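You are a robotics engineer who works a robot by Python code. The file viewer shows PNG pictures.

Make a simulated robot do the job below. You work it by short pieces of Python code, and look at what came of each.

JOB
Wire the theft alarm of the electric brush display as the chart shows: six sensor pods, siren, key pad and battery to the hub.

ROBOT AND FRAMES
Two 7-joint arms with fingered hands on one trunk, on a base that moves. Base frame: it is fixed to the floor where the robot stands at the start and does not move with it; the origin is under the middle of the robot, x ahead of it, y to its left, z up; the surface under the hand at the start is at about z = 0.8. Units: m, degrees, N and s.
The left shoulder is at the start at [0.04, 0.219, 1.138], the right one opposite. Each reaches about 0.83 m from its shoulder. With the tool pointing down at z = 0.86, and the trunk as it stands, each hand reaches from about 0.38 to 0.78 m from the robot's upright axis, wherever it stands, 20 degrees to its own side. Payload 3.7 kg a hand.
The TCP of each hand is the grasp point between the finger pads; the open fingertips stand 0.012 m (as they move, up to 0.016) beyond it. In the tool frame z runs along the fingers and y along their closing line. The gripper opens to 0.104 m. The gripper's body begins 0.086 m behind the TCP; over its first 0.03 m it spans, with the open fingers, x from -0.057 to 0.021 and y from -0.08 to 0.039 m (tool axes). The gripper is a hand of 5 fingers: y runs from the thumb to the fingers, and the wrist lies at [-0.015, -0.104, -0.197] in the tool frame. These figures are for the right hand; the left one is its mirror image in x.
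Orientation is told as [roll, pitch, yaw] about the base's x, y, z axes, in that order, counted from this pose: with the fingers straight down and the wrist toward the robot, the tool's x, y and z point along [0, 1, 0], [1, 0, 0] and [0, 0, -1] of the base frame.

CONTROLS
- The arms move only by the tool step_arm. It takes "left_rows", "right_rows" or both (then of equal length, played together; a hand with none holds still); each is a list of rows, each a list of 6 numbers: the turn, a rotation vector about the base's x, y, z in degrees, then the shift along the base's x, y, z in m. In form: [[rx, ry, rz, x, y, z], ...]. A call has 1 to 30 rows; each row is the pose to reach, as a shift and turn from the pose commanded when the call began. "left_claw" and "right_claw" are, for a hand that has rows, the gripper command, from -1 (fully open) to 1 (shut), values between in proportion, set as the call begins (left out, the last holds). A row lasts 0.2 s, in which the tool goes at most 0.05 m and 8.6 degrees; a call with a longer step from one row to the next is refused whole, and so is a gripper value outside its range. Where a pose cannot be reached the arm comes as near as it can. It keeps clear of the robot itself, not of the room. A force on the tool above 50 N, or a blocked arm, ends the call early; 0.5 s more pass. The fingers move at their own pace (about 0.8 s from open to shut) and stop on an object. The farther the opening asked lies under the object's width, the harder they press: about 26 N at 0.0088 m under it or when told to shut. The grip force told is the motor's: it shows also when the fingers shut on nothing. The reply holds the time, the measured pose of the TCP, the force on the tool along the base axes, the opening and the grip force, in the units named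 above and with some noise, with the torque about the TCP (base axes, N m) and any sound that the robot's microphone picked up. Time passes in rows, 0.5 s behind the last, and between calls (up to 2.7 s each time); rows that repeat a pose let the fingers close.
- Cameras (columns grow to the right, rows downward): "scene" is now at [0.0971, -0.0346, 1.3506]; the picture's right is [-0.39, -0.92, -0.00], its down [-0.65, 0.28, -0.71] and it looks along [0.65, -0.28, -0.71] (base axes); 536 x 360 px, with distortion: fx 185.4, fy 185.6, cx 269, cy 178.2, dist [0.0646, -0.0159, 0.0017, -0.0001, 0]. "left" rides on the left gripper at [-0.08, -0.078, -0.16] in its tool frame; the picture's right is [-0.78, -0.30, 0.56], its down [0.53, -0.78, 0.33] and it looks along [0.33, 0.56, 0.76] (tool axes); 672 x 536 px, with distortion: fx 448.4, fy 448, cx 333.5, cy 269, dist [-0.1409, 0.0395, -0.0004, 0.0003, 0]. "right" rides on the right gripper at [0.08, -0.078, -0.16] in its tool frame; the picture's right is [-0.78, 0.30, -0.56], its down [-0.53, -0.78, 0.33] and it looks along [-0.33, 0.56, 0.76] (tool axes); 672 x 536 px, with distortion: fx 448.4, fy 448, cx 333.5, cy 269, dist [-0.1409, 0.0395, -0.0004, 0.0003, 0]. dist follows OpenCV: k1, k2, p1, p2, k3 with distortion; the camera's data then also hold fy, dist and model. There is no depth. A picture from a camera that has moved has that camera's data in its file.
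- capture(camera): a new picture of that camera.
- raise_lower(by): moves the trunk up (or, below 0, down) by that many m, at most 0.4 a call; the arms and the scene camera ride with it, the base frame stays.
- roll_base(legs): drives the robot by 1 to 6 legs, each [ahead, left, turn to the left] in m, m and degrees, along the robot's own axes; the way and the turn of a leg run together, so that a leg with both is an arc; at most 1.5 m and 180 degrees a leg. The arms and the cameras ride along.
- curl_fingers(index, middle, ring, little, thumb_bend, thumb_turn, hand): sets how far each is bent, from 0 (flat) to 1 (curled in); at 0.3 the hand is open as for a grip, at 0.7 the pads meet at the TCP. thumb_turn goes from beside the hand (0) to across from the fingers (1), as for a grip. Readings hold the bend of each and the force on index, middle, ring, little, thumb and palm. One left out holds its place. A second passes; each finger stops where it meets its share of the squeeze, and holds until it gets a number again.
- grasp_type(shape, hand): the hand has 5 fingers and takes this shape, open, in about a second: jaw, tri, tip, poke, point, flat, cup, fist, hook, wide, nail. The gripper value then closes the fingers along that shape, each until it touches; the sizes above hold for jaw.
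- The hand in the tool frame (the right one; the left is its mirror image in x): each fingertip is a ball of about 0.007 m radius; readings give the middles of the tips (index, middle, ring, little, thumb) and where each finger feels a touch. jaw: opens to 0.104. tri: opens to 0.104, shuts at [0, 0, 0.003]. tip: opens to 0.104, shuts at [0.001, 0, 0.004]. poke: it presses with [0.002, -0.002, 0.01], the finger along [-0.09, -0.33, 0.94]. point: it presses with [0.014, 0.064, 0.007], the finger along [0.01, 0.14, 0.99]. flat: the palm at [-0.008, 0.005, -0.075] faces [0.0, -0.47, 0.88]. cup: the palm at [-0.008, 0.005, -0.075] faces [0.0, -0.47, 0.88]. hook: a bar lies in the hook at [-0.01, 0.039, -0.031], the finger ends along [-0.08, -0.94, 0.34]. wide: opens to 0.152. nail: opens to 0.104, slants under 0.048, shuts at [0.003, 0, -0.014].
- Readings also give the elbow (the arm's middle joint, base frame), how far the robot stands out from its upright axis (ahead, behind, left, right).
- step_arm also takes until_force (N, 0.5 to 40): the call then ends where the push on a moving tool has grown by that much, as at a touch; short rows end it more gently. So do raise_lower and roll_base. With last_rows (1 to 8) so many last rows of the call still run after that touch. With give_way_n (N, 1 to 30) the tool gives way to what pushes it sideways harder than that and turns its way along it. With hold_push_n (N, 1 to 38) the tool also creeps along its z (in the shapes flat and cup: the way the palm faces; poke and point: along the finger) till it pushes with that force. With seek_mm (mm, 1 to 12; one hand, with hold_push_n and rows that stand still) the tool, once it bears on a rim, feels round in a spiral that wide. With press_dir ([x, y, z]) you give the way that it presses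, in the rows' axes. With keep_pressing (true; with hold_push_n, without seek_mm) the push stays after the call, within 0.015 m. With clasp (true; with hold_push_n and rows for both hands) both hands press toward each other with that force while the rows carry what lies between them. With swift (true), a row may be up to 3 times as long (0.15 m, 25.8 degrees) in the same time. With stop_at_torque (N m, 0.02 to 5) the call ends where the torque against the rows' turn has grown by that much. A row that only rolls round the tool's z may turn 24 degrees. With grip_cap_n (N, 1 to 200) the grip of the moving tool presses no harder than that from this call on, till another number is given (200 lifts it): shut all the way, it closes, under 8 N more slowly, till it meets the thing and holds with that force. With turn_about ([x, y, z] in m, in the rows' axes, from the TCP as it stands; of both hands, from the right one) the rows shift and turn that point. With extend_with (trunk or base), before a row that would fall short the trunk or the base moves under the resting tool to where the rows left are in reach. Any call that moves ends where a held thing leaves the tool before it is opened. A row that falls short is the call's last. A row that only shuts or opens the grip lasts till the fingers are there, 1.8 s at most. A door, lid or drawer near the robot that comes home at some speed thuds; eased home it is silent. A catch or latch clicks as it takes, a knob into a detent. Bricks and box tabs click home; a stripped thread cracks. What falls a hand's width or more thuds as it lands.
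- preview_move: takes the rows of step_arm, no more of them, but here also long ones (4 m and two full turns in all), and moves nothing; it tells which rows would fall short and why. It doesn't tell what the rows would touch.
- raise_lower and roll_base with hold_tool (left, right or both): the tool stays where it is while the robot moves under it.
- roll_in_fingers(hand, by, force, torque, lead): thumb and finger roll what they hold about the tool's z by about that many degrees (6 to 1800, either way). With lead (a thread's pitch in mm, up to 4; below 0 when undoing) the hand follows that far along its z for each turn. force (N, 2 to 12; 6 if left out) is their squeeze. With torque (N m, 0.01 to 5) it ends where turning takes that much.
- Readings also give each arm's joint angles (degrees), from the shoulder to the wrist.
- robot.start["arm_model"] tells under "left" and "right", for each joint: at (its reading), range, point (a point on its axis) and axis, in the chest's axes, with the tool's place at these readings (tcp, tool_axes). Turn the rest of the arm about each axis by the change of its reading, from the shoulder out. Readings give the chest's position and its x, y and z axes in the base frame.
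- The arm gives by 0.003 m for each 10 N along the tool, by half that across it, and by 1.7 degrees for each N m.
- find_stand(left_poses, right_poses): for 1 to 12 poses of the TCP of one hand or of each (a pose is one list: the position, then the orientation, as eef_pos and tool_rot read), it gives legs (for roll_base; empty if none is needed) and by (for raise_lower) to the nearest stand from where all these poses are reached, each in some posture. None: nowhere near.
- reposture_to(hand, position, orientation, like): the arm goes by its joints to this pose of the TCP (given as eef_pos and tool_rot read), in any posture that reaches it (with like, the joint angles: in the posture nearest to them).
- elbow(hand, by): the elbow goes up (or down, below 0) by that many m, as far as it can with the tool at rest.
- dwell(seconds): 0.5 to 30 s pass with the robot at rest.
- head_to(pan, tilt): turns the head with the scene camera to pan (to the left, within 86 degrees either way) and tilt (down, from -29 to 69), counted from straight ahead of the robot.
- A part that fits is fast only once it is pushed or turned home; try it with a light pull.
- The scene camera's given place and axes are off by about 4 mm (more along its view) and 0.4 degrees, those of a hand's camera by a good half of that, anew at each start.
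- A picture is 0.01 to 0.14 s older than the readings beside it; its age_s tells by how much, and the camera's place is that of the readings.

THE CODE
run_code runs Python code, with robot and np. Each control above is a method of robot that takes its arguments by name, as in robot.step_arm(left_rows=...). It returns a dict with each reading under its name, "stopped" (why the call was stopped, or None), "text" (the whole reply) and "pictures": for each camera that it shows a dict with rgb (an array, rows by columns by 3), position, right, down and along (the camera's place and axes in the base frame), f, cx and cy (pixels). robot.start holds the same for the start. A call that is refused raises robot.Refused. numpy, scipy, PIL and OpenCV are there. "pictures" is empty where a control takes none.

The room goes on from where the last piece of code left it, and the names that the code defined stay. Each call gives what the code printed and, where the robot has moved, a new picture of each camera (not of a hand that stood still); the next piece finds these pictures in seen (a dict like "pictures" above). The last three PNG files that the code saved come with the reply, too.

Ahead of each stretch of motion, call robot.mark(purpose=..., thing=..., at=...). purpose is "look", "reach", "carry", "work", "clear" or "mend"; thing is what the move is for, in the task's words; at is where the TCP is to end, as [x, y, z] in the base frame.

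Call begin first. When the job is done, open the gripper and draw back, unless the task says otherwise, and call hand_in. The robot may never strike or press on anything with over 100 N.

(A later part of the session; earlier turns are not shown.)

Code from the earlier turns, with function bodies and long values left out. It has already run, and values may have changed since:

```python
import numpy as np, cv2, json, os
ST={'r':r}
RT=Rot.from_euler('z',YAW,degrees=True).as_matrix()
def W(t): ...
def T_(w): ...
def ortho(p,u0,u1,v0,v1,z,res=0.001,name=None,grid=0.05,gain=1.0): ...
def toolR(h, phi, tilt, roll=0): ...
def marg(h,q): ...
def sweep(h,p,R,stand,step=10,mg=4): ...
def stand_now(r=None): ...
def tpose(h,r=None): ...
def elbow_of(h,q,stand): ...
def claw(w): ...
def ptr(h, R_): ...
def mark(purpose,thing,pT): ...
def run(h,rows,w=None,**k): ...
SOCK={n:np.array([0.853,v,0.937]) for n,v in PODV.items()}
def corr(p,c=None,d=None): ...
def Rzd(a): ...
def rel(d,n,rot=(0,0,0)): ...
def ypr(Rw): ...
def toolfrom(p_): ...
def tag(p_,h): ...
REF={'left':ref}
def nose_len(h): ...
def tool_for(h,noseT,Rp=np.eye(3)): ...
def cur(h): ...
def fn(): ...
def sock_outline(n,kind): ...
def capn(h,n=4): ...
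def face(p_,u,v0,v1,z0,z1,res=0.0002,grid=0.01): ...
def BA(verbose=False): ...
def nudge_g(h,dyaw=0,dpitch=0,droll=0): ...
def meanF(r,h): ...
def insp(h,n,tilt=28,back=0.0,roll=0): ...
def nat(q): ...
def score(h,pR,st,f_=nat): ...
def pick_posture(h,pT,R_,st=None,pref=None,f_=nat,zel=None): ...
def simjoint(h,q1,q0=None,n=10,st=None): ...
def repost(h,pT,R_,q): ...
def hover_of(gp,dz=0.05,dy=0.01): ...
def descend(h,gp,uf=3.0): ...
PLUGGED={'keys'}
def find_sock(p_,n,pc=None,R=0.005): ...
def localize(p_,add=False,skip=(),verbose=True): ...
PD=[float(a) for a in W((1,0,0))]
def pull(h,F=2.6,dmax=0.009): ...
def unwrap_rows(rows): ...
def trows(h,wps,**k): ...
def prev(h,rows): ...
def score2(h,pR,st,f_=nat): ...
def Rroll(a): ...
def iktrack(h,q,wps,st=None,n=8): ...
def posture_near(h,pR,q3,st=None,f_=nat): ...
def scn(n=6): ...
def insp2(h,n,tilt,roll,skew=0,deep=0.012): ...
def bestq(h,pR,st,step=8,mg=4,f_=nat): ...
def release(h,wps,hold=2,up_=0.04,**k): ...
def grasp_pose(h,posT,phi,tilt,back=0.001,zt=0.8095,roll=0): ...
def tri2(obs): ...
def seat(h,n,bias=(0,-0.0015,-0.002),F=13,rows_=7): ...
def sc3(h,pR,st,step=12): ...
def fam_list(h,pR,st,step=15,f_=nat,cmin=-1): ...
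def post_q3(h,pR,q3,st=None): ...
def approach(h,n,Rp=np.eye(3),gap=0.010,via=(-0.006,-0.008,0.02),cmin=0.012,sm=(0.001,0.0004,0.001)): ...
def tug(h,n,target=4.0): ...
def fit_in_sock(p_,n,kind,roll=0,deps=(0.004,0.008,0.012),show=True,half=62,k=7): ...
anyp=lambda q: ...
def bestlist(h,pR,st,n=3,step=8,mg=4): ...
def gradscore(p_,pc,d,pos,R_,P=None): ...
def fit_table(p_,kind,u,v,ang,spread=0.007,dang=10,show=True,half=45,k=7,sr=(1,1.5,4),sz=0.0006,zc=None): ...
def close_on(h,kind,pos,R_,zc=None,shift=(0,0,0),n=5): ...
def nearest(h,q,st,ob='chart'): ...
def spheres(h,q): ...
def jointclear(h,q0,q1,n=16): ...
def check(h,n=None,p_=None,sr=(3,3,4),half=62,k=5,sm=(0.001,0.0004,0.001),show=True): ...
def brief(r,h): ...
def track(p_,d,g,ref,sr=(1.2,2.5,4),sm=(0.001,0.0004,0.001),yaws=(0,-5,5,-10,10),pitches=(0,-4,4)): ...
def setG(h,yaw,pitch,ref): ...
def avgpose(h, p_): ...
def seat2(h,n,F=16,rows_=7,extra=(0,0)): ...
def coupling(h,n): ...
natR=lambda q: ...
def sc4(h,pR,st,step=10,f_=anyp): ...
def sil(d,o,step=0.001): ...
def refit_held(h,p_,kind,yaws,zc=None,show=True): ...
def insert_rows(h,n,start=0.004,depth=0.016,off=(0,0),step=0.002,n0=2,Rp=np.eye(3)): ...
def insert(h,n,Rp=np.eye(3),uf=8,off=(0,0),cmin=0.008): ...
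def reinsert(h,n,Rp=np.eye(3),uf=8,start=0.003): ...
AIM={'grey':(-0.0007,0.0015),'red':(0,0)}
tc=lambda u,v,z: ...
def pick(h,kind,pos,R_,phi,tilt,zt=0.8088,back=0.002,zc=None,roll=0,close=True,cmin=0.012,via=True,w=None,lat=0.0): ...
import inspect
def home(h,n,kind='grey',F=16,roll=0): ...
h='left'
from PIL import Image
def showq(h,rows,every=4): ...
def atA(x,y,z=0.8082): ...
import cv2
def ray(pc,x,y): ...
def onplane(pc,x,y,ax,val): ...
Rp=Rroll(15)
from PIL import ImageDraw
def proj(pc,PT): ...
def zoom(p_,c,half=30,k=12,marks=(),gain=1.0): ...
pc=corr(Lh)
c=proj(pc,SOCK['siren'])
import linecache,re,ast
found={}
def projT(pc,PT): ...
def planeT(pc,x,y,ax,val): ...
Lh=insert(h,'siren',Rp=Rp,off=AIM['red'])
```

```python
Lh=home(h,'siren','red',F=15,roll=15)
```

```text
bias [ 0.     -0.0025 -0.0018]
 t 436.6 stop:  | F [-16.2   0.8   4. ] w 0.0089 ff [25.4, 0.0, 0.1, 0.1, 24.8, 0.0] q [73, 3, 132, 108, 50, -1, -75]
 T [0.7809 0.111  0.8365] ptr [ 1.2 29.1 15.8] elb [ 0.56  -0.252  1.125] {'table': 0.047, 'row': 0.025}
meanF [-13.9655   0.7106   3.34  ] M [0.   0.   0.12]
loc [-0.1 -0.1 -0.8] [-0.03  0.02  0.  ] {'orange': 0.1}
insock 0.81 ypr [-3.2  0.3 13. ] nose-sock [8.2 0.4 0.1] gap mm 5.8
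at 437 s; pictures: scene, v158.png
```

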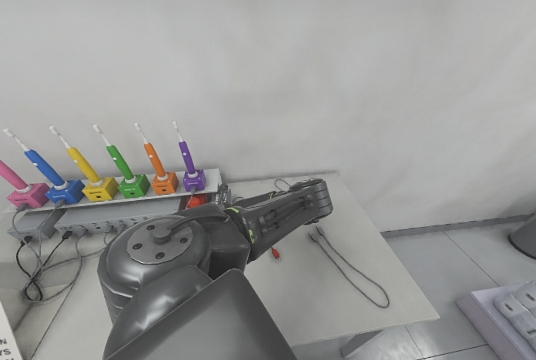

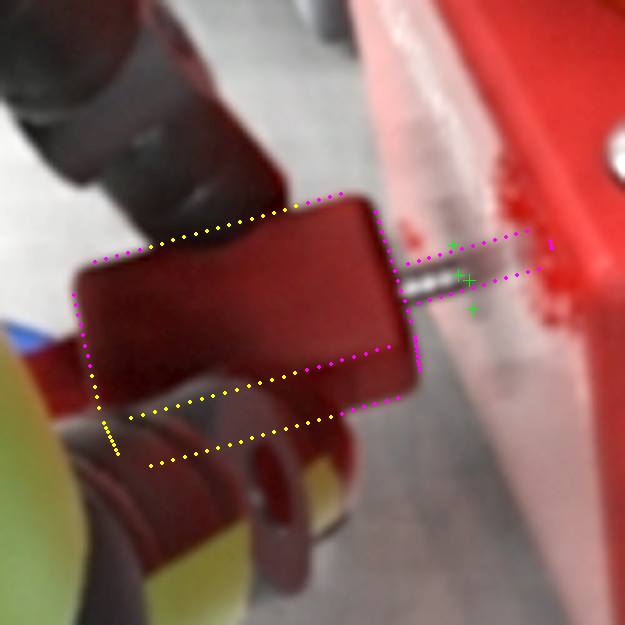

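```python
r=seat(h,'siren',(0,-0.0006,0.0022),16,7)
print('snap' in r['text'])
Lh=localize(capn(h),skip=('siren',));fit_in_sock(Lh,'siren','red',15,k=5)
```

```text
t 438.2 stop:  | F [-15.4   1.    1.5] w 0.009 ff [24.8, 0.0, 0.1, 0.1, 24.2, 0.1] q [74, 3, 132, 108, 50, -1, -75]
 T [0.7815 0.1112 0.8369] ptr [ 1.2 29.  15.7] elb [ 0.561 -0.251  1.127] {'table': 0.049, 'row': 0.024}
meanF [-14.7375   1.1699   2.65  ] M [0.0069 0.0123 0.12  ]
False
loc [ 0.4 -0.2 -0.5] [-0.02  0.01 -0.02] {'orange': 0.1}
insock 0.78 ypr [-2.5 -2.6 13.8] nose-sock [ 9.4  0.6 -0. ] gap mm 4.6
at 438 s; pictures: scene, v159.png
```

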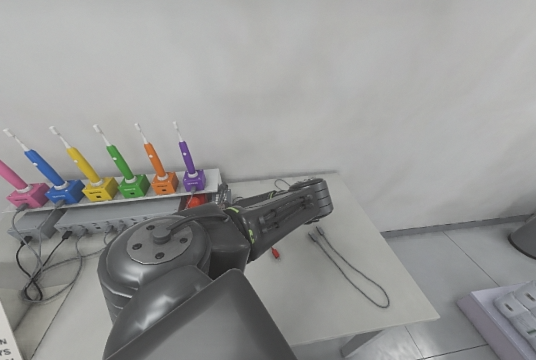

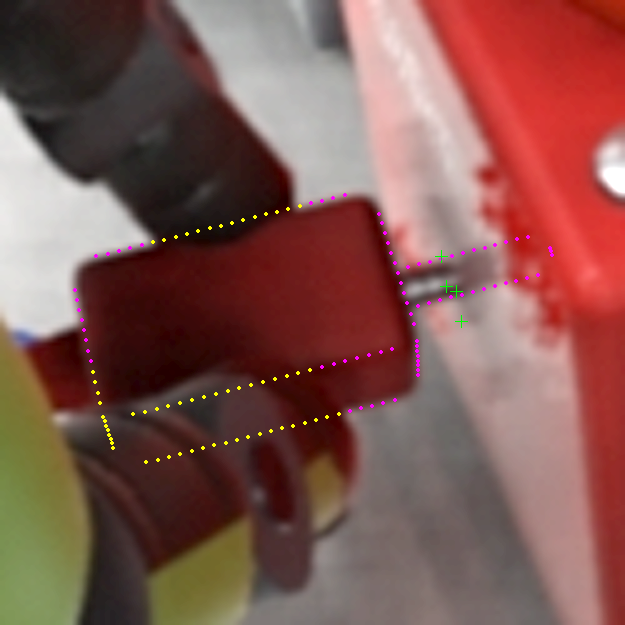

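```python
r=seat(h,'siren',(0,-0.0012,0.0016),18,7)
print('snap' in r['text'])
Lh=localize(capn(h),skip=('siren',));fit_in_sock(Lh,'siren','red',15,k=5)
```

```text
t 439.8 stop:  | F [-17.    2.5   1. ] w 0.0085 ff [25.2, 0.1, 0.0, 0.1, 24.1, 0.0] q [73, 3, 131, 107, 50, 0, -75]
 T [0.7834 0.11   0.8373] ptr [ 1.4 28.8 15.7] elb [ 0.558 -0.254  1.125] {'row': 0.022}
meanF [-16.2684   1.9676   0.4   ] M [0.0096 0.0027 0.17  ]
False
loc [ 0.1 -0.   0. ] [ 0.   -0.   -0.01] {'orange': 0.0}
insock 0.8 ypr [-3.5 -2.  14.8] nose-sock [9.6 0.5 0.1] gap mm 4.4
at 440 s; pictures: scene, v160.png
```

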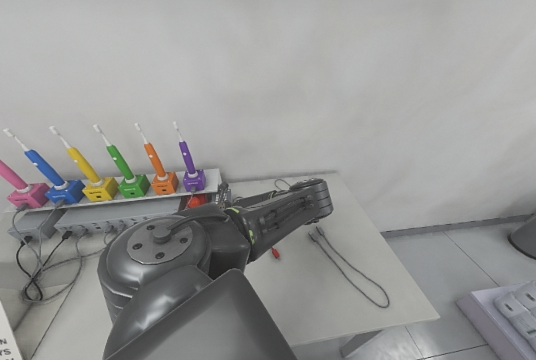

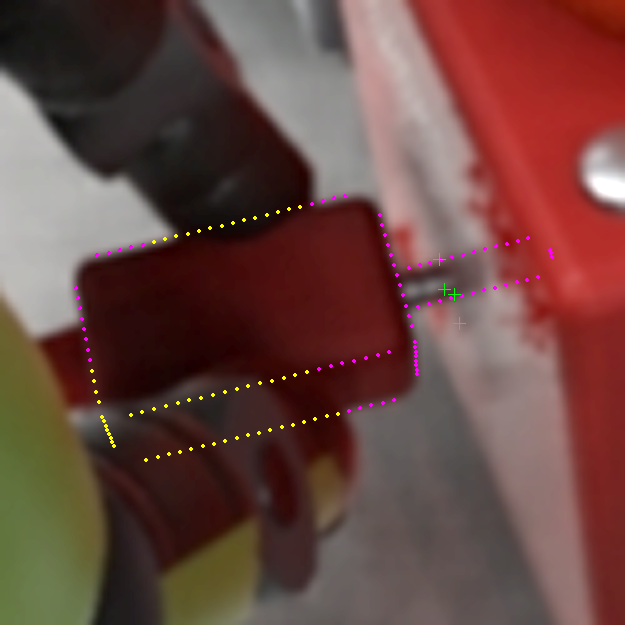

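```python
r=ST['r'];print([k for k in r.keys() if k.startswith('left')])
pos,R_=fit_in_sock(Lh,'siren','red',15,k=5) or (None,None)
pp,RR=Lh['tool'];print('tips tool',(Lh['tips'][[0,4]]*1000).round(1).tolist())
print('earlier',(ST['pic']['tips'][[0,4]]*1000).round(1).tolist())
print(r['text'][-900:])
```

```text
['left_eef_pos', 'left_tool_rot', 'left_force', 'left_mean force', 'left_moment', 'left_gripper_width', 'left_grip_force', 'left_shape', 'left_bend', 'left_finger forces', 'left_fingertips', 'left_touch', 'left_joint angles', 'left_elbow', "left joints allow a turn about the tool's z of"]
insock 0.8 ypr [-3.5 -2.  14.8] nose-sock [9.6 0.5 0.1] gap mm 4.4
tips tool [[0.6, 13.5, 4.0], [5.2, -9.7, 2.1]]
earlier [[-0.9, 12.6, 3.2], [0.7, -11.2, 1.8]]
_rot: [0.3, 0.0, -76.3]
right_force: [-0.9, 0.6, 0.5]
right_mean force: [-0.36, -0.21, 0.11]
right_moment: [-0.01, 0.03, 0.04]
right_gripper_width: 0.1038
right_grip_force: 0.1
right_shape: jaw
right_bend: [0.3, 0.3, 0.3, 0.3, 0.3, 0.97]
right_finger forces: [0.0, 0.0, 0.0, 0.1, 0.0, 0.0]
right_fingertips: [[0.0062, 0.0578, 0.0029], [-0.011, 0.0589, 0.004], [-0.0274, 0.0587, -0.0005], [-0.0423, 0.0572, -0.0191], [0.0, -0.0588, 0.0018]]
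right_joint angles: [43.5, 102.9, 6.5, 123.5, 108.0, -93.7, 34.1]
right_elbow: [-0.3652, -0.2516, 1.2928]
left joints allow a turn about the tool's z of: [360.0, -270.0]
trunk travel left (down, up): [-0.465, 0.006]
robot x, y, heading: [0.1491, -0.125, -76.2]
stands out: [0.41, 0.295, 0.642, 0.605]
chest position: [0.1462, -0.1229, 1.2279]
chest axes: [[0.2382, -0.9712, 0.0008], [0.9712, 0.2382, 0.003], [-0.0031, 0.0001, 1.0]]
head pan, tilt: [51.9, 40.0]
at 440 s; pictures: v161.png
```

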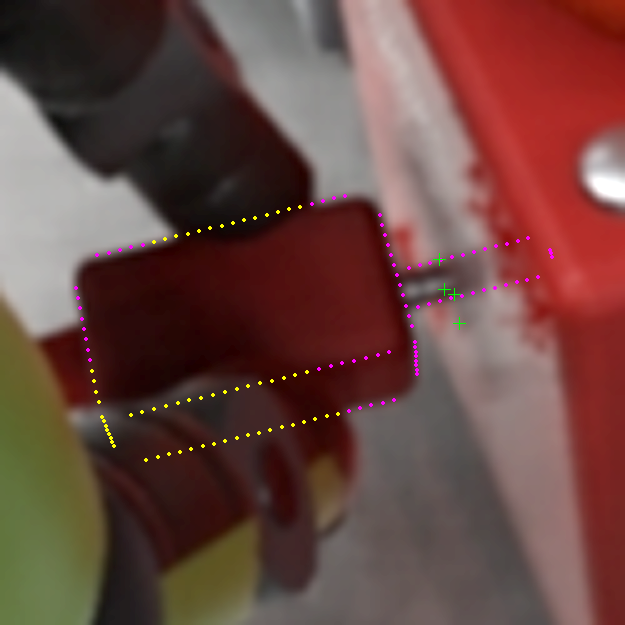

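```python
def seat3(h,n,bias,yaw,F,rows_=8,ramp=5):
    d=W(bias);rows=[[0,0,float(yaw*min(1,i/ramp)),*map(float,d*min(1,i/ramp))] for i in range(1,rows_+1)]
    r=run(h,rows,hold_push_n=F,press_dir=PD);print('meanF',meanF(r,h),'M',T_(r[h+'_moment']));return r
r=seat3(h,'siren',(0,-0.003,0.0006),6,17)
print('snap' in r['text'])
Lh=localize(capn(h),skip=('siren',));fit_in_sock(Lh,'siren','red',15,k=5);print((Lh['tips'][[0,4]]*1000).round(1).tolist())
```

```text
t 441.8 stop:  | F [-16.1   4.4   1.3] w 0.008 ff [26.3, 0.0, 0.1, 0.0, 22.8, 0.0] q [70, 0, 126, 104, 51, 13, -71]
 T [0.7867 0.1082 0.8377] ptr [ 7.4 29.  15.8] elb [ 0.546 -0.253  1.107] {'table': 0.049, 'row': 0.017}
meanF [-15.7075   3.64     0.3   ] M [ 0.0439 -0.0085  0.2   ]
False
loc [ 0.9 -0.   0.7] [ 0.02 -0.02 -0.03] {'orange': 0.1}
insock 0.75 ypr [-4.4  1.4 14.9] nose-sock [10.5 -0.1  1.4] gap mm 3.5
[[1.0, 14.6, 4.4], [6.7, -8.7, 0.6]]
at 442 s; pictures: scene, left, v162.png
```

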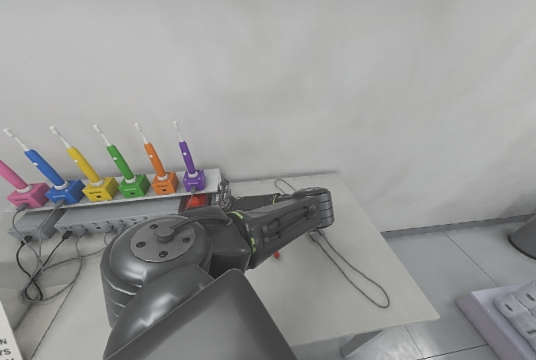

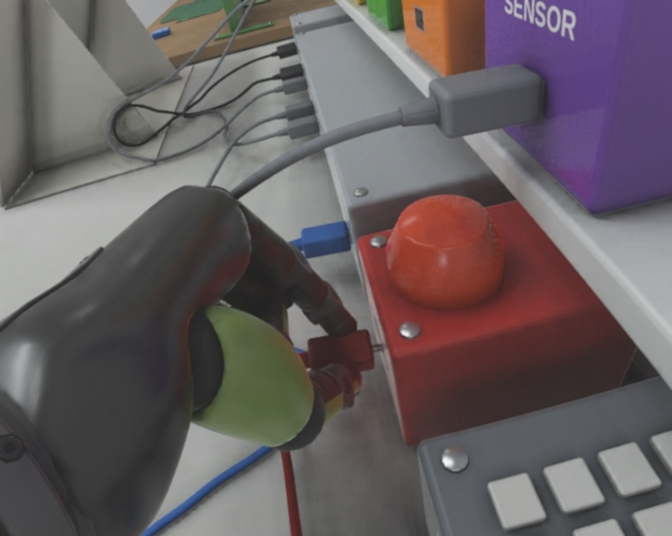

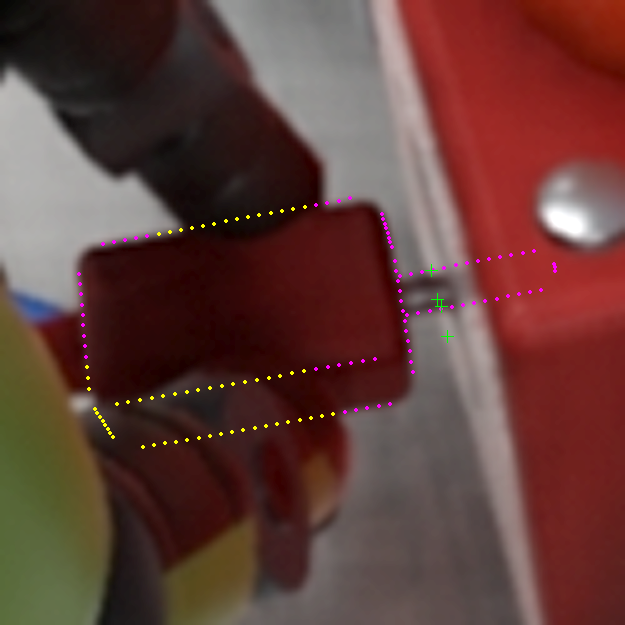

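```python
r=seat3(h,'siren',(0,-0.0035,-0.0022),0,18,rows_=7,ramp=4)
print('snap' in r['text'])
Lh=localize(capn(h),skip=('siren',));pos,R_=fit_in_sock(Lh,'siren','red',15,k=5);pp,RR=Lh['tool'];print((Lh['tips'][[0,4]]*1000).round(1).tolist(),((pp+Lh['tips'][[0,4]]@RR.T-pos)@R_*1000).round(1).tolist())
```

```text
t 443.4 stop:  | F [-15.4   5.8   2.6] w 0.0073 ff [28.8, 0.0, 0.0, 0.0, 22.2, 0.0] q [69, -1, 124, 102, 51, 15, -70]
   > heard: snap
 T [0.7909 0.1054 0.8362] ptr [ 7.7 29.2 16.1] elb [ 0.543 -0.253  1.102] {'table': 0.048, 'row': 0.013}
meanF [-14.1358   6.4149   1.94  ] M [ 0.0712 -0.032   0.22  ]
True
loc [ 0.6 -0.3 -0.8] [-0.03  0.01 -0.03] {'orange': 0.1}
insock 0.3 ypr [ 3.2 -2.6 14.2] nose-sock [11.   1.3  0.2] gap mm 3.0
[[0.7, 15.5, 5.0], [5.5, -7.8, 0.4]] [[5.7, 11.3, 3.4], [1.3, -12.5, 4.2]]
at 443 s; pictures: scene, left, v163.png
```

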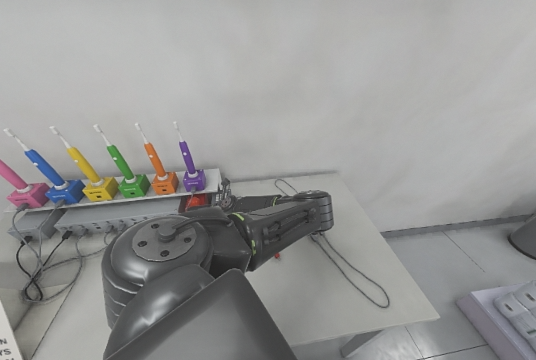

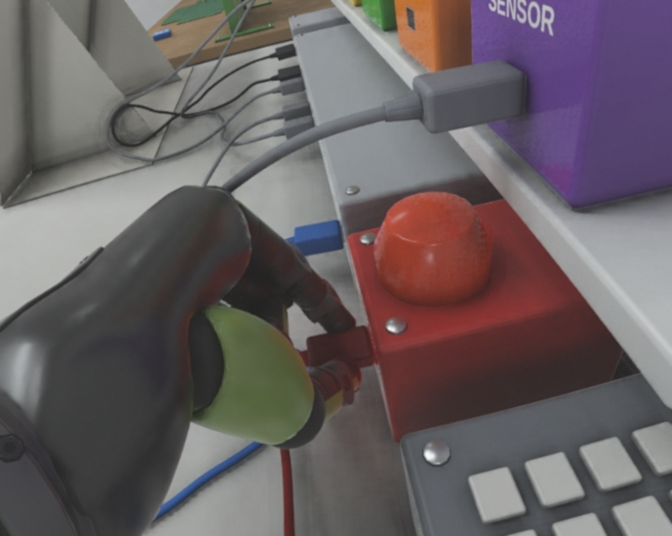

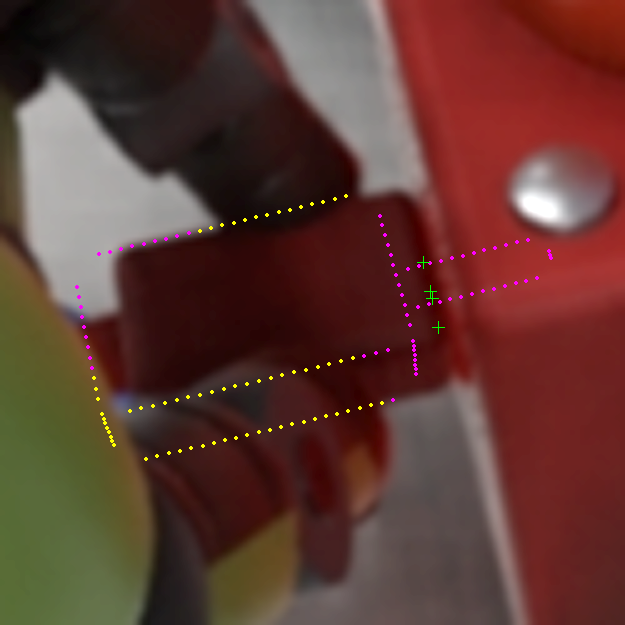

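```python
d=W((-0.0115,0.0085,0.0028));rows=[[0,0,-4*min(1,i/5),*map(float,d*min(1,i/5))] for i in range(1,8)]
r=run(h,rows);print(meanF(r,h))
Lh=localize(capn(h),skip=('siren',));pos,R_=fit_in_sock(Lh,'siren','red',15,deps=(0.010,0.014),k=5)
```

```text
t 444.9 stop:  | F [-3.3  0.1 -1.2] w 0.007 ff [25.0, 0.1, 0.1, 0.0, 24.7, 0.0] q [73, 2, 130, 106, 50, 3, -74]
 T [0.7884 0.1073 0.8375] ptr [ 2.8 29.1 15.6] elb [ 0.557 -0.256  1.122] {'row': 0.017}
[-2.8658  1.0791 -1.94  ]
loc [ 0.5 -0.2 -0.4] [-0.02  0.01 -0.02] {'orange': 0.1}
insock 0.62 ypr [ 1.2 -3.5 14.5] nose-sock [14.3  1.3 -0.6] gap mm -0.3
at 445 s; pictures: scene, left, v164.png
```

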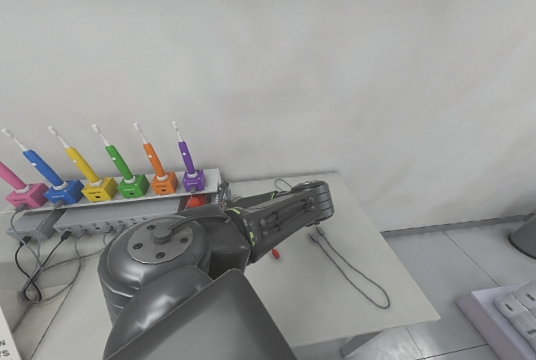

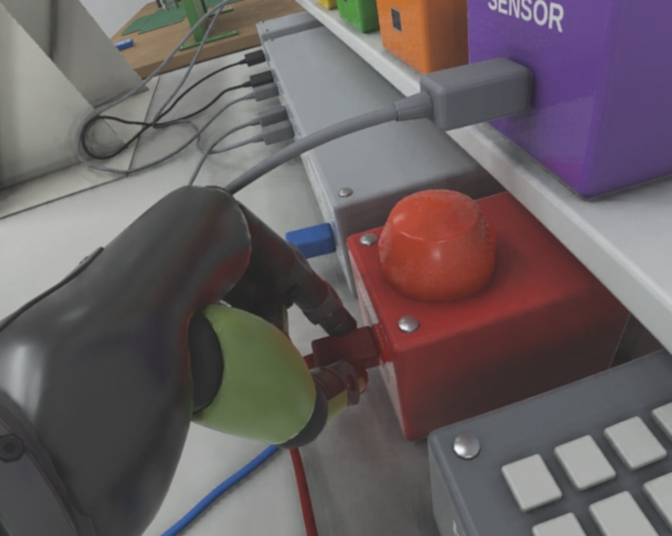

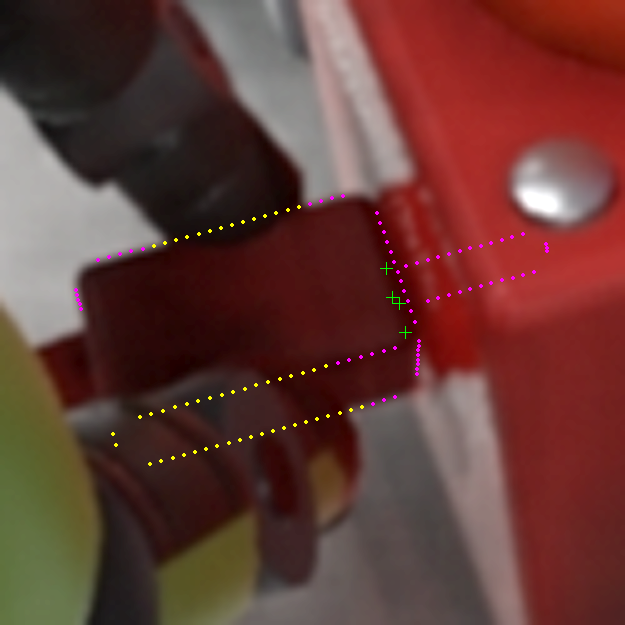

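```python
rows=rel(np.array([-0.006,0.001,0.0002]),4);rows+=[rows[-1]]*2
r=run(h,rows);print(meanF(r,h))
Lh=localize(capn(h),skip=('siren',));pos,R_=fit_in_sock(Lh,'siren','red',15,deps=(0.010,0.014),k=5)
s=robot.capture(camera='scene')
```

```text
t 446.2 stop:  | F [ 3.4 -0.3 -2.2] w 0.0069 ff [25.3, 0.1, 0.0, 0.1, 25.9, 0.1] q [73, 2, 131, 107, 50, 2, -74]
 T [0.7867 0.1093 0.8362] ptr [ 2.4 29.3 15.5] elb [ 0.559 -0.257  1.122] {'row': 0.019}
[ 3.8885 -0.5028 -2.13  ]
loc [0.  0.1 0.4] [ 0.02 -0.01 -0.  ] {'orange': 0.0}
insock 0.61 ypr [-0.7 -1.8 14.1] nose-sock [14.1  1.1 -0.3] gap mm -0.1
at 446 s; pictures: scene, v165.png
```

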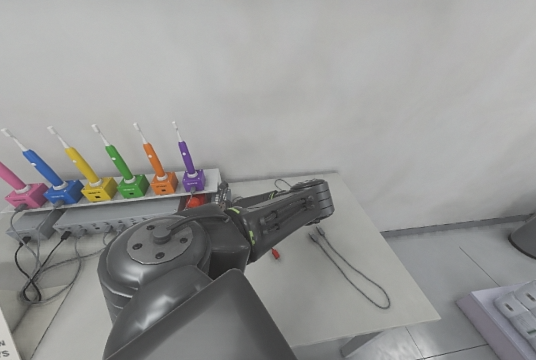

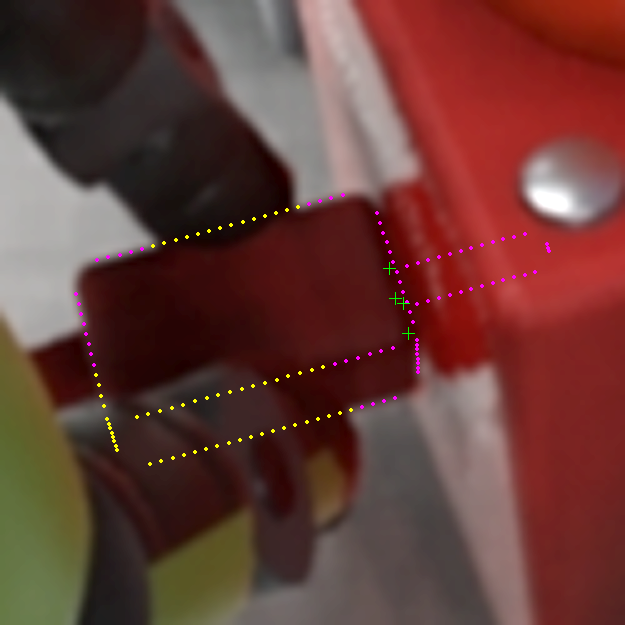

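```python
PLUGGED.add('siren')
S=scn(8)
ortho(corr(S) if False else S,0.50,0.80,-0.35,-0.05,0.806,0.0004,fn(),grid=0.02)
```

```text
at 446 s; pictures: v166.png
```

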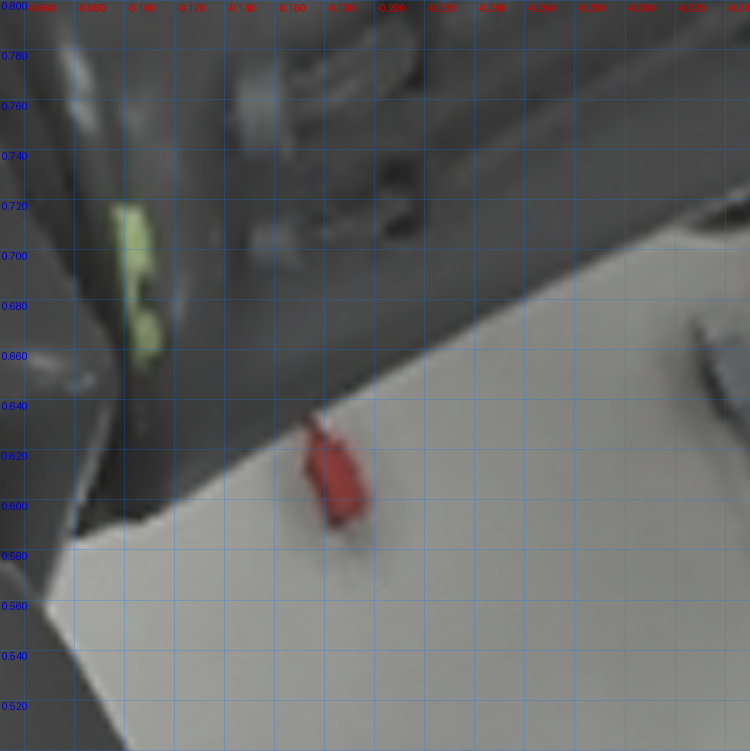

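```python
gp=grasp_pose(h,(0.608,-0.184),-161,28,back=0.005);hv=hover_of(gp,dz=0.055,dy=0.016);print(hv[0].round(3))
wps=[(np.array([0.755,0.02,0.90]),toolR(h,-15,28,5)),(np.array([0.735,-0.11,0.90]),toolR(h,-85,25)),hv]
rows=release(h,wps,vmax=0.035,wmax=8.2,blend=0.035,up_=0.035);print(len(rows))
q=showq(h,rows,every=3)
```

```text
[ 0.633 -0.158  0.861]
sim [  79.    4.  123.  113.  -56. -110. -127.] (0.019, 'row') 26
26
0 [0.787 0.109 0.836] [ 73.   2. 130. 107.  51.   2. -74.] 0.0 elb [ 0.56 -0.25  1.12] {'row': 0.019}
3 [0.776 0.096 0.864] [ 81.   1. 132. 114.  48.  -3. -77.] 0.0 elb [ 0.56 -0.27  1.16] {'row': 0.036}
6 [0.754 0.014 0.9  ] [103.   7. 143. 131.  29. -32. -81.] 0.0 elb [ 0.59 -0.25  1.28] {}
9 [ 0.747 -0.031  0.9  ] [103.   9. 143. 136.  12. -52. -84.] 0.0 elb [ 0.59 -0.24  1.28] {}
12 [ 0.74  -0.075  0.9  ] [101.  10. 139. 136.  -6. -67. -90.] 0.0 elb [ 0.6  -0.24  1.27] {}
15 [ 0.728 -0.113  0.898] [ 98.  10. 134. 133. -23. -79. -97.] 0.0 elb [ 0.6  -0.24  1.26] {}
18 [ 0.696 -0.128  0.886] [  90.   11.  130.  128.  -36.  -94. -107.] 0.0 elb [ 0.61 -0.24  1.22] {}
21 [ 0.665 -0.143  0.873] [  84.    9.  127.  121.  -47. -104. -117.] 0.0 elb [ 0.6  -0.24  1.18] {}
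24 [ 0.636 -0.157  0.862] [  79.    4.  124.  114.  -55. -110. -126.] 0.0 elb [ 0.57 -0.25  1.16] {}
25 [ 0.633 -0.158  0.861] [  79.    4.  123.  113.  -56. -110. -127.] 0.0 elb [ 0.57 -0.26  1.16] {}
(0.019, 'row') every row is in reach
at 446 s; pictures: scene
```

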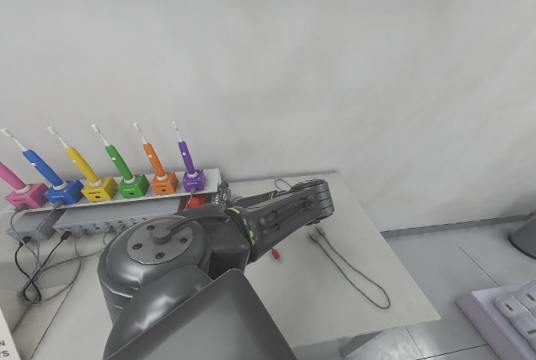

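```python
mark('reach','red siren lead, second plug',gp[0])
run(h,rows,w=0.029)
Lh=localize(capn(h))
ortho(corr(Lh),0.55,0.72,-0.26,-0.09,0.806,0.00025,fn(),grid=0.01)
pos,R_=fit_table(Lh,'red',0.608,-0.184,-161,0.009,10,k=6)
```

```text
t 452.9 stop:  | F [ 0.1  0.  -0.1] w 0.0282 ff [0.0, 0.0, 0.0, 0.0, 0.0, 0.0] q [90, 12, 132, 114, -67, -97, -134]
 T [ 0.6306 -0.1578  0.8611] ptr [-160.8   28.3   -0.2] elb [ 0.611 -0.234  1.215] {}
no sockets seen
plug [ 0.6014 -0.1872  0.8056] [-156.1   -2.2   -1.2] 5.95 0.8
at 453 s; pictures: scene, left, v167.png, v168.png
```

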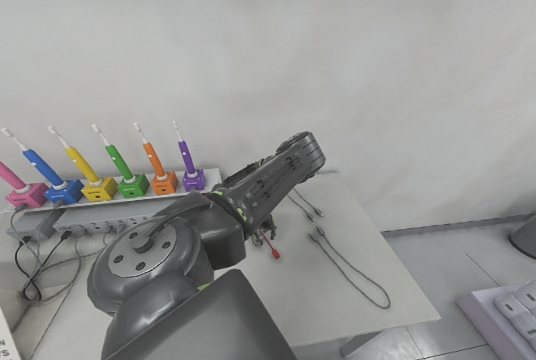

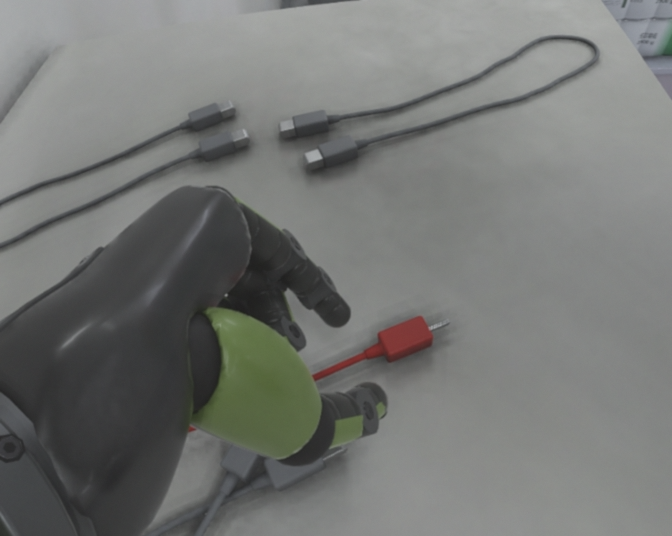

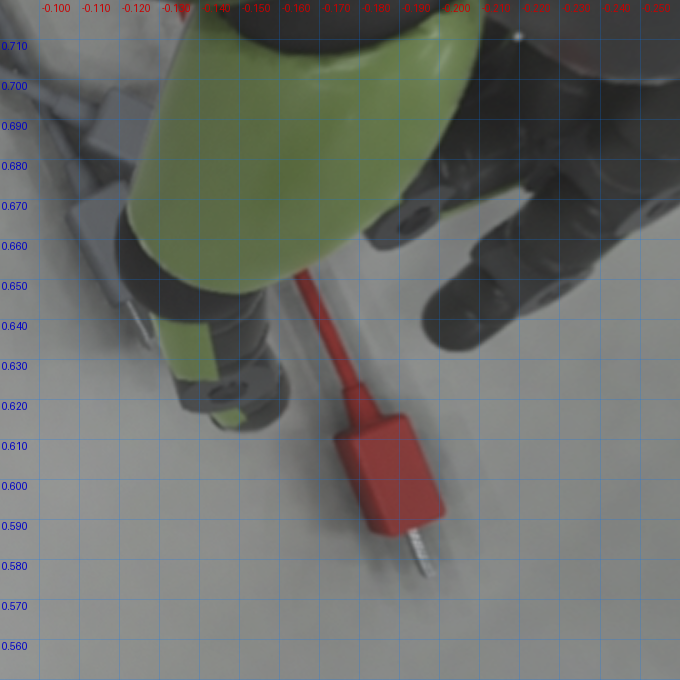

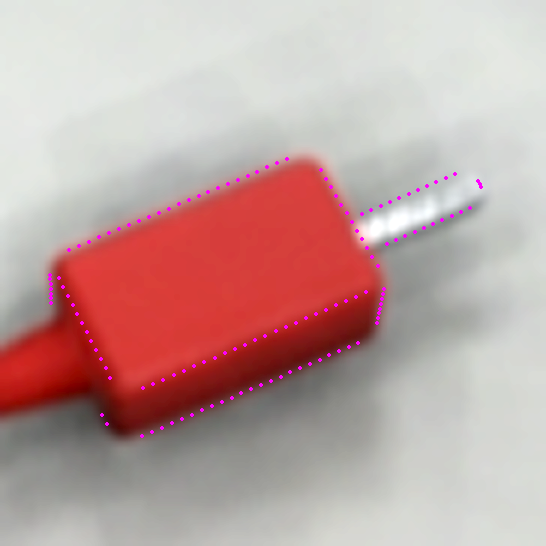

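```python
Lg=Lh
pos,R_=pick(h,'red',pos,R_,-156.5,28,back=0.0035);print(REF[h])
```

```text
sim [  86.   10.  142.  112.  -56.  -91. -135.] (0.035, 'table')
 t 456.6 stop: stopped in row 10 (left hand): the force on the tool changed by as muc | F [-0.1 -0.3  1.1] w 0.0281 ff [0.0, 0.0, 0.0, 0.0, 1.2, 0.1] q [86, 10, 142, 113, -56, -91, -135]
 T [ 0.6072 -0.1871  0.8128] ptr [-156.4   27.8    0.1] elb [ 0.599 -0.243  1.191] {'table': 0.036}
plug [ 0.6013 -0.1884  0.8052] [-158.9   -0.5   -1.7] 4.83 0.7
tips in plug [[-4.4, 22.5, 4.5], [-2.6, -21.5, 4.9]]
 t 458.6 stop:  | F [ 0.3 -0.  -0.1] w 0.0113 ff [11.3, 0.0, 0.0, 0.0, 11.3, 0.0] q [86, 10, 142, 113, -56, -91, -135]
 T [ 0.6072 -0.187   0.8124] ptr [-156.5   27.8    0.2] elb [ 0.6   -0.241  1.19 ] {'table': 0.036}
held [ 0.6015 -0.1892  0.8074] [-156.6   -0.4   -0.4] 0.66 ref [-2.9 -0.4  3.8] [-0.1 -0.2 -0.4]
[-0.0029 -0.0004  0.0038]
at 459 s; pictures: scene, left, v169.png
```

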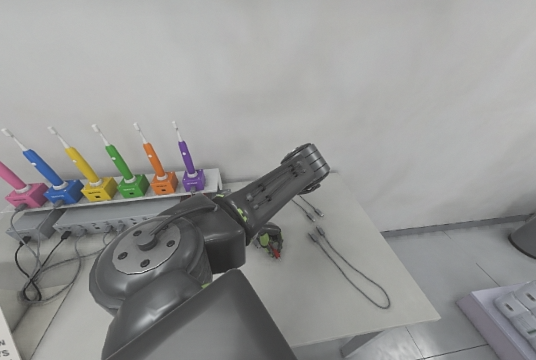

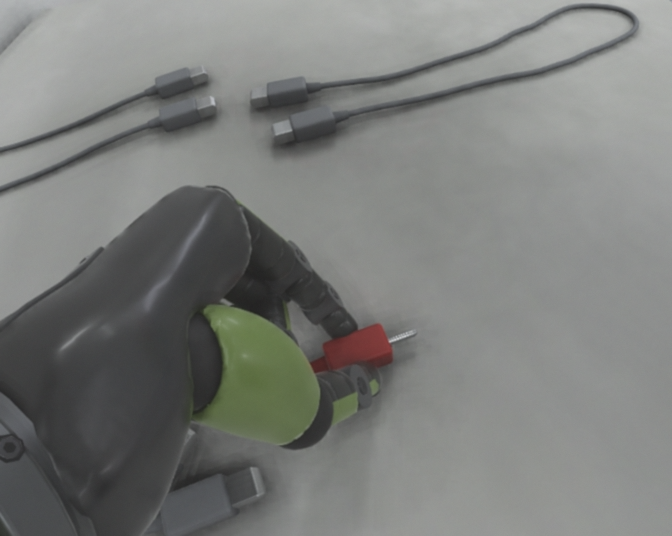

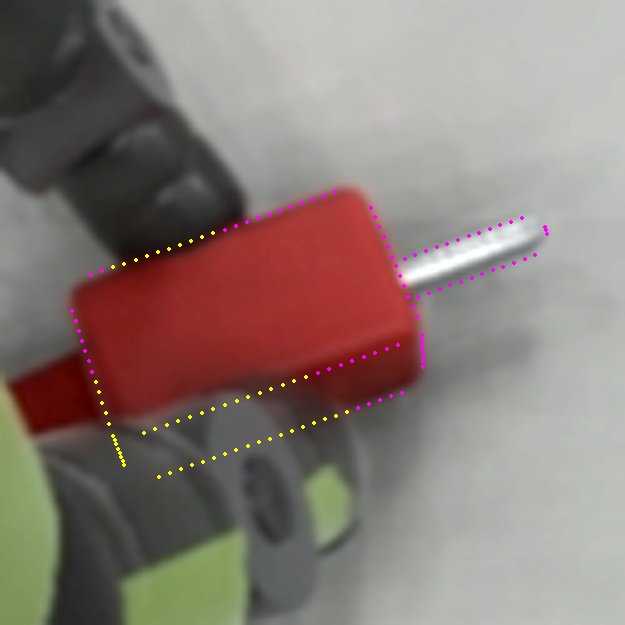

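```python
r=robot.capture(camera='left');print({k:r[k] for k in ('left_finger forces','left_gripper_width','left_grip_force','left_touch','left_fingertips','left_force')});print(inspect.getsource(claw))
```

```text
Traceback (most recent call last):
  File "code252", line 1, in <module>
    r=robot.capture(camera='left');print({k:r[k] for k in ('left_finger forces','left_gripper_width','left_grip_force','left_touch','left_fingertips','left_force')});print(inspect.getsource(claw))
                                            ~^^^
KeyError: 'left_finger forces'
at 459 s; pictures: none, as the robot has not moved
```

```python
r=ST['r']; print({k:r[k] for k in ('left_finger forces','left_gripper_width','left_grip_force','left_touch','left_force')})
REF[h]=np.array([-0.0029,0,0.0038])
p0,R0=tpose(h)
pre=tool_for(h,SOCK['hs']-[0.012,0,0]);print(pre[0].round(3),ptr(h,pre[1]))
end=(np.array([0.73,0.235,0.905]),toolR(h,0,28))
wps=[(p0+[0.008,0.003,0.05],R0),(np.array([0.70,-0.15,0.91]),toolR(h,-110,25)),(np.array([0.735,-0.04,0.94]),toolR(h,-40,26)),(np.array([0.70,0.11,0.96]),toolR(h,-5,28)),end]
rows=trows(h,wps,vmax=0.032,wmax=8.2,blend=0.04);print(len(rows))
q=showq(h,rows,every=3)
pr=tool_for(h,SOCK['hs']+[0.005,0,0])
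for q in sweep(h,*pr,stand_now(),15,mg=2):
    if q[5]<0 and q[1]<40:print('  ',q.round().astype(int),elbow_of(h,q,stand_now()).round(2),marg(h,q).round())
```

```text
{'left_finger forces': [11.3, 0.0, 0.0, 0.0, 11.3, 0.0], 'left_gripper_width': 0.0113, 'left_grip_force': 11.8, 'left_touch': [[-0.0009, 0.0079, 0.0042], None, None, None, [-0.0012, -0.0086, 0.0027]], 'left_force': [0.3, -0.1, -0.1]}
[0.757 0.245 0.834] [ 0.0892 28.2148  0.4084]
27
0 [ 0.609 -0.187  0.82 ] [  87.   10.  141.  114.  -57.  -91. -135.] 0.0 elb [ 0.6  -0.24  1.2 ] {'table': 0.043}
3 [ 0.642 -0.174  0.876] [  97.   12.  136.  123.  -55.  -91. -128.] 0.0 elb [ 0.61 -0.23  1.25] {}
6 [ 0.686 -0.156  0.901] [ 104.   14.  135.  130.  -43.  -84. -118.] 0.0 elb [ 0.61 -0.22  1.29] {}
9 [ 0.709 -0.125  0.916] [ 109.   16.  137.  137.  -28.  -77. -110.] 0.0 elb [ 0.62 -0.21  1.31] {}
12 [ 0.721 -0.087  0.926] [ 114.   16.  140.  142.  -10.  -67. -103.] 0.0 elb [ 0.61 -0.2   1.33] {}
14 [ 0.729 -0.062  0.933] [117.  14. 141. 142.   2. -57. -98.] 0.0026 elb [ 0.6  -0.2   1.35] {}
15 [ 0.733 -0.049  0.937] [118.  13. 142. 142.   8. -52. -96.] 0.0007 elb [ 0.6  -0.2   1.36] {}
16 [ 0.732 -0.029  0.941] [119.  13. 141. 142.  12. -47. -94.] 0.0024 elb [ 0.6  -0.2   1.36] {}
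17 [0.726 0.001 0.945] [119.  15. 139. 142.  15. -44. -92.] 0.0096 elb [ 0.6  -0.2   1.36] {}
18 [0.719 0.031 0.949] [120.  17. 137. 142.  17. -41. -90.] 0.0159 elb [ 0.61 -0.19  1.36] {}
19 [0.712 0.061 0.953] [120.  20. 134. 142.  18. -38. -88.] 0.0191 elb [ 0.62 -0.17  1.36] {}
20 [0.706 0.091 0.956] [121.  23. 131. 142.  18. -37. -86.] 0.0179 elb [ 0.63 -0.16  1.36] {}
21 [0.706 0.122 0.952] [122.  28. 127. 142.  16. -39. -84.] 0.0067 elb [ 0.65 -0.13  1.36] {}
24 [0.724 0.207 0.917] [120.  45. 121. 131.   7. -41. -84.] 0.0 elb [ 0.69 -0.05  1.32] {}
26 [0.731 0.235 0.904] [119.  50. 120. 126.   5. -40. -83.] 0.0 elb [ 0.69 -0.03  1.31] {}
(0.043, 'table') left hand would fall short: row 19, 20, 21 (row 19: joint 4 at its end (1 is at the shoulder); short by 0.022 m and 5.0 degrees; another posture of the arm reaches the last pose; with extend_with the robot looks for a place from which the rows are in reach)
   [ 73  34 134 109 -14 -34 -30] [ 0.67 -0.12  1.14] 13.0
   [ 63  26 130 109 -22 -38  -9] [ 0.64 -0.14  1.09] 17.0
   [ 53  19 125 109 -27 -44   8] [ 0.6  -0.14  1.04] 22.0
   [ 43  13 118 109 -30 -50  23] [ 0.56 -0.14  1.  ] 29.0
   [ 32   8 111 109 -30 -56  37] [ 0.52 -0.11  0.96] 31.0
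   [ 20   5 103 109 -28 -62  50] [ 0.48 -0.07  0.93] 28.0
   [  9   3  94 109 -26 -68  62] [ 0.44 -0.03  0.91] 26.0
   [ -3   3  86 109 -22 -73  75] [0.41 0.03 0.91] 26.0
   [-15   5  77 109 -17 -77  87] [0.39 0.08 0.92] 28.0
   [-26   8  69 109 -11 -80 100] [0.38 0.14 0.94] 31.0
   [-37  13  62 109  -5 -82 112] [0.38 0.19 0.98] 29.0
   [-47  19  55 109   2 -82 125] [0.39 0.23 1.02] 19.0
   [-57  26  50 109   8 -81 138] [0.41 0.27 1.07] 9.0
at 459 s; pictures: scene
```

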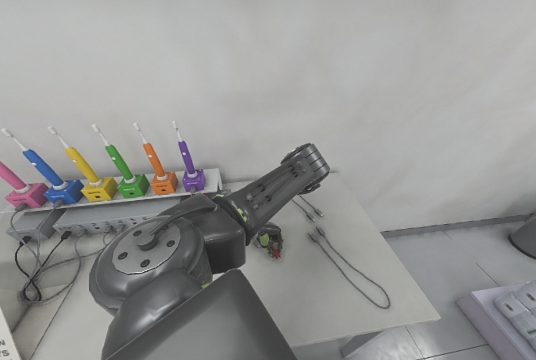

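```python
end=(np.array([0.738,0.245,0.885]),toolR(h,0,28))
wps=[(p0+[0.008,0.003,0.05],R0),(np.array([0.72,-0.16,0.905]),toolR(h,-105,25)),(np.array([0.755,-0.05,0.935]),toolR(h,-30,24)),(np.array([0.738,0.11,0.955]),toolR(h,6,24)),(np.array([0.735,0.225,0.93]),toolR(h,3,27)),end]
rows=trows(h,wps,vmax=0.032,wmax=8.2,blend=0.035);print(len(rows))
q=showq(h,rows,every=3)
```

```text
29
0 [ 0.609 -0.187  0.82 ] [  88.   10.  141.  114.  -57.  -91. -135.] 0.0 elb [ 0.6  -0.24  1.2 ] {'table': 0.043}
3 [ 0.645 -0.177  0.874] [  97.   12.  136.  122.  -55.  -90. -128.] 0.0 elb [ 0.61 -0.23  1.25] {}
6 [ 0.694 -0.166  0.894] [ 103.   14.  136.  127.  -42.  -82. -117.] 0.0 elb [ 0.61 -0.22  1.28] {}
9 [ 0.726 -0.143  0.909] [ 109.   13.  138.  133.  -26.  -71. -108.] 0.0 elb [ 0.61 -0.22  1.31] {}
12 [ 0.737 -0.108  0.919] [ 113.   11.  141.  137.   -8.  -59. -100.] 0.0 elb [ 0.6  -0.22  1.33] {}
15 [ 0.749 -0.072  0.928] [117.   8. 143. 137.  10. -41. -94.] 0.0 elb [ 0.58 -0.23  1.35] {}
18 [ 0.752 -0.011  0.939] [118.   7. 139. 135.  23. -25. -89.] 0.0 elb [ 0.57 -0.23  1.36] {}
21 [0.742 0.082 0.951] [119.  16. 130. 133.  27. -15. -87.] 0.0 elb [ 0.61 -0.19  1.36] {}
24 [0.737 0.176 0.94 ] [123.  35. 121. 131.  18. -26. -88.] 0.0 elb [ 0.66 -0.1   1.36] {}
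27 [0.738 0.242 0.892] [122.  54. 120. 122.   9. -39. -90.] 0.0 elb [ 0.69 -0.01  1.31] {}
28 [0.739 0.245 0.884] [121.  56. 121. 121.   9. -40. -91.] 0.0 elb [0.7 0.  1.3] {}
(0.043, 'table') every row is in reach
at 459 s; pictures: scene
```

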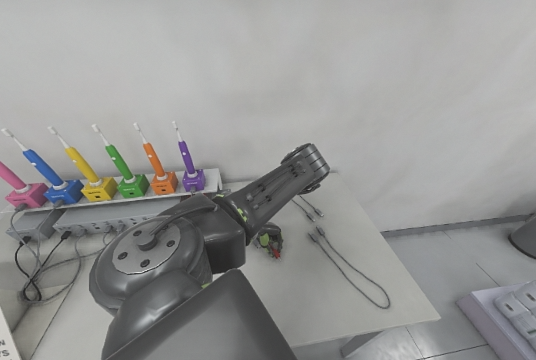

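```python
mark('carry','red siren lead to HUB SIREN',pre[0])
run(h,rows,w=0.0)
Lh=localize(capn(h),add=True);check(h,'hs',Lh,half=75)
```

```text
t 465.5 stop:  | F [-0.5 -0.4 -0.2] w 0.0123 ff [11.2, 0.0, 0.0, 0.0, 11.5, 0.0] q [120, 56, 122, 121, 9, -40, -89]
 T [0.7415 0.2446 0.8841] ptr [ 0.3 28.   0. ] elb [ 0.693 -0.002  1.303] {}
loc [ 0.5 -0.9 -0.1] [-0.03 -0.   -0.04] {'green': 0.1, 'h5': 0.1, 'h6': 0.1, 'hs': 0.1}
fit 0.87 ypr [ 4.3  1.2 -0.2] nose-sock mm [-27.6   2.   50.6] in pinch [ 4.1  1.2 -0.2] [-2.7 12.1  2.3] [ -3.4 -12.5   3.6]
at 466 s; pictures: scene, left, v170.png
```

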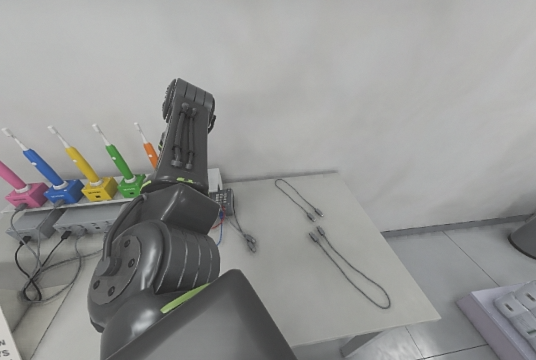

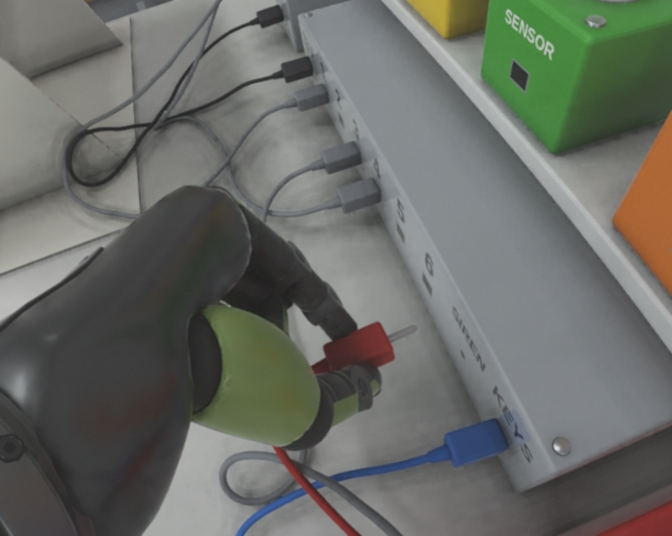

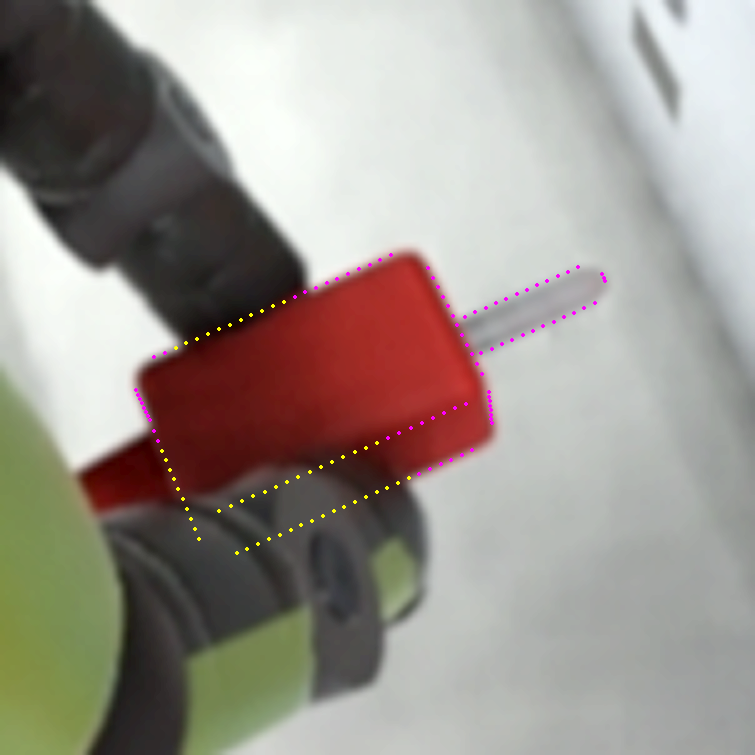

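```python
S=scn(8)
ortho(S,0.55,1.02,-0.45,0.10,0.803,0.0005,fn(),grid=0.05)
Lh=approach(h,'hs',Rp=Rzd(1.0),gap=0.010,via=(-0.006,0,0.015))
```

```text
sim [111.  62. 134. 112.  14. -40. -97.] (0.048, 'row') end [111.  61. 134. 107.  15. -35. -99.] {'row': 0.023}
 t 472.1 stop:  | F [ 0.3 -0.2  0.7] w 0.0116 ff [10.5, 0.0, 0.0, 0.1, 10.7, 0.1] q [113, 62, 132, 112, 12, -40, -98]
 T [0.756  0.2457 0.835 ] ptr [-3.6 26.9  0.1] elb [0.7   0.024 1.265] {}
loc [-0.3 -0.7  0.7] [ 0.07 -0.01 -0.04] {'h2': 0.8, 'h5': 0.5, 'h6': 0.3, 'hs': 0.3}
fit 0.6 ypr [-1.5  0.6  0. ] nose-sock mm [-11.7  -1.7   0.5] in pinch [ 2.1  1.6 -0.1] [-2.9 12.2  2.8] [ -3.  -12.9   4. ]
at 472 s; pictures: scene, left, v171.png, v172.png
```

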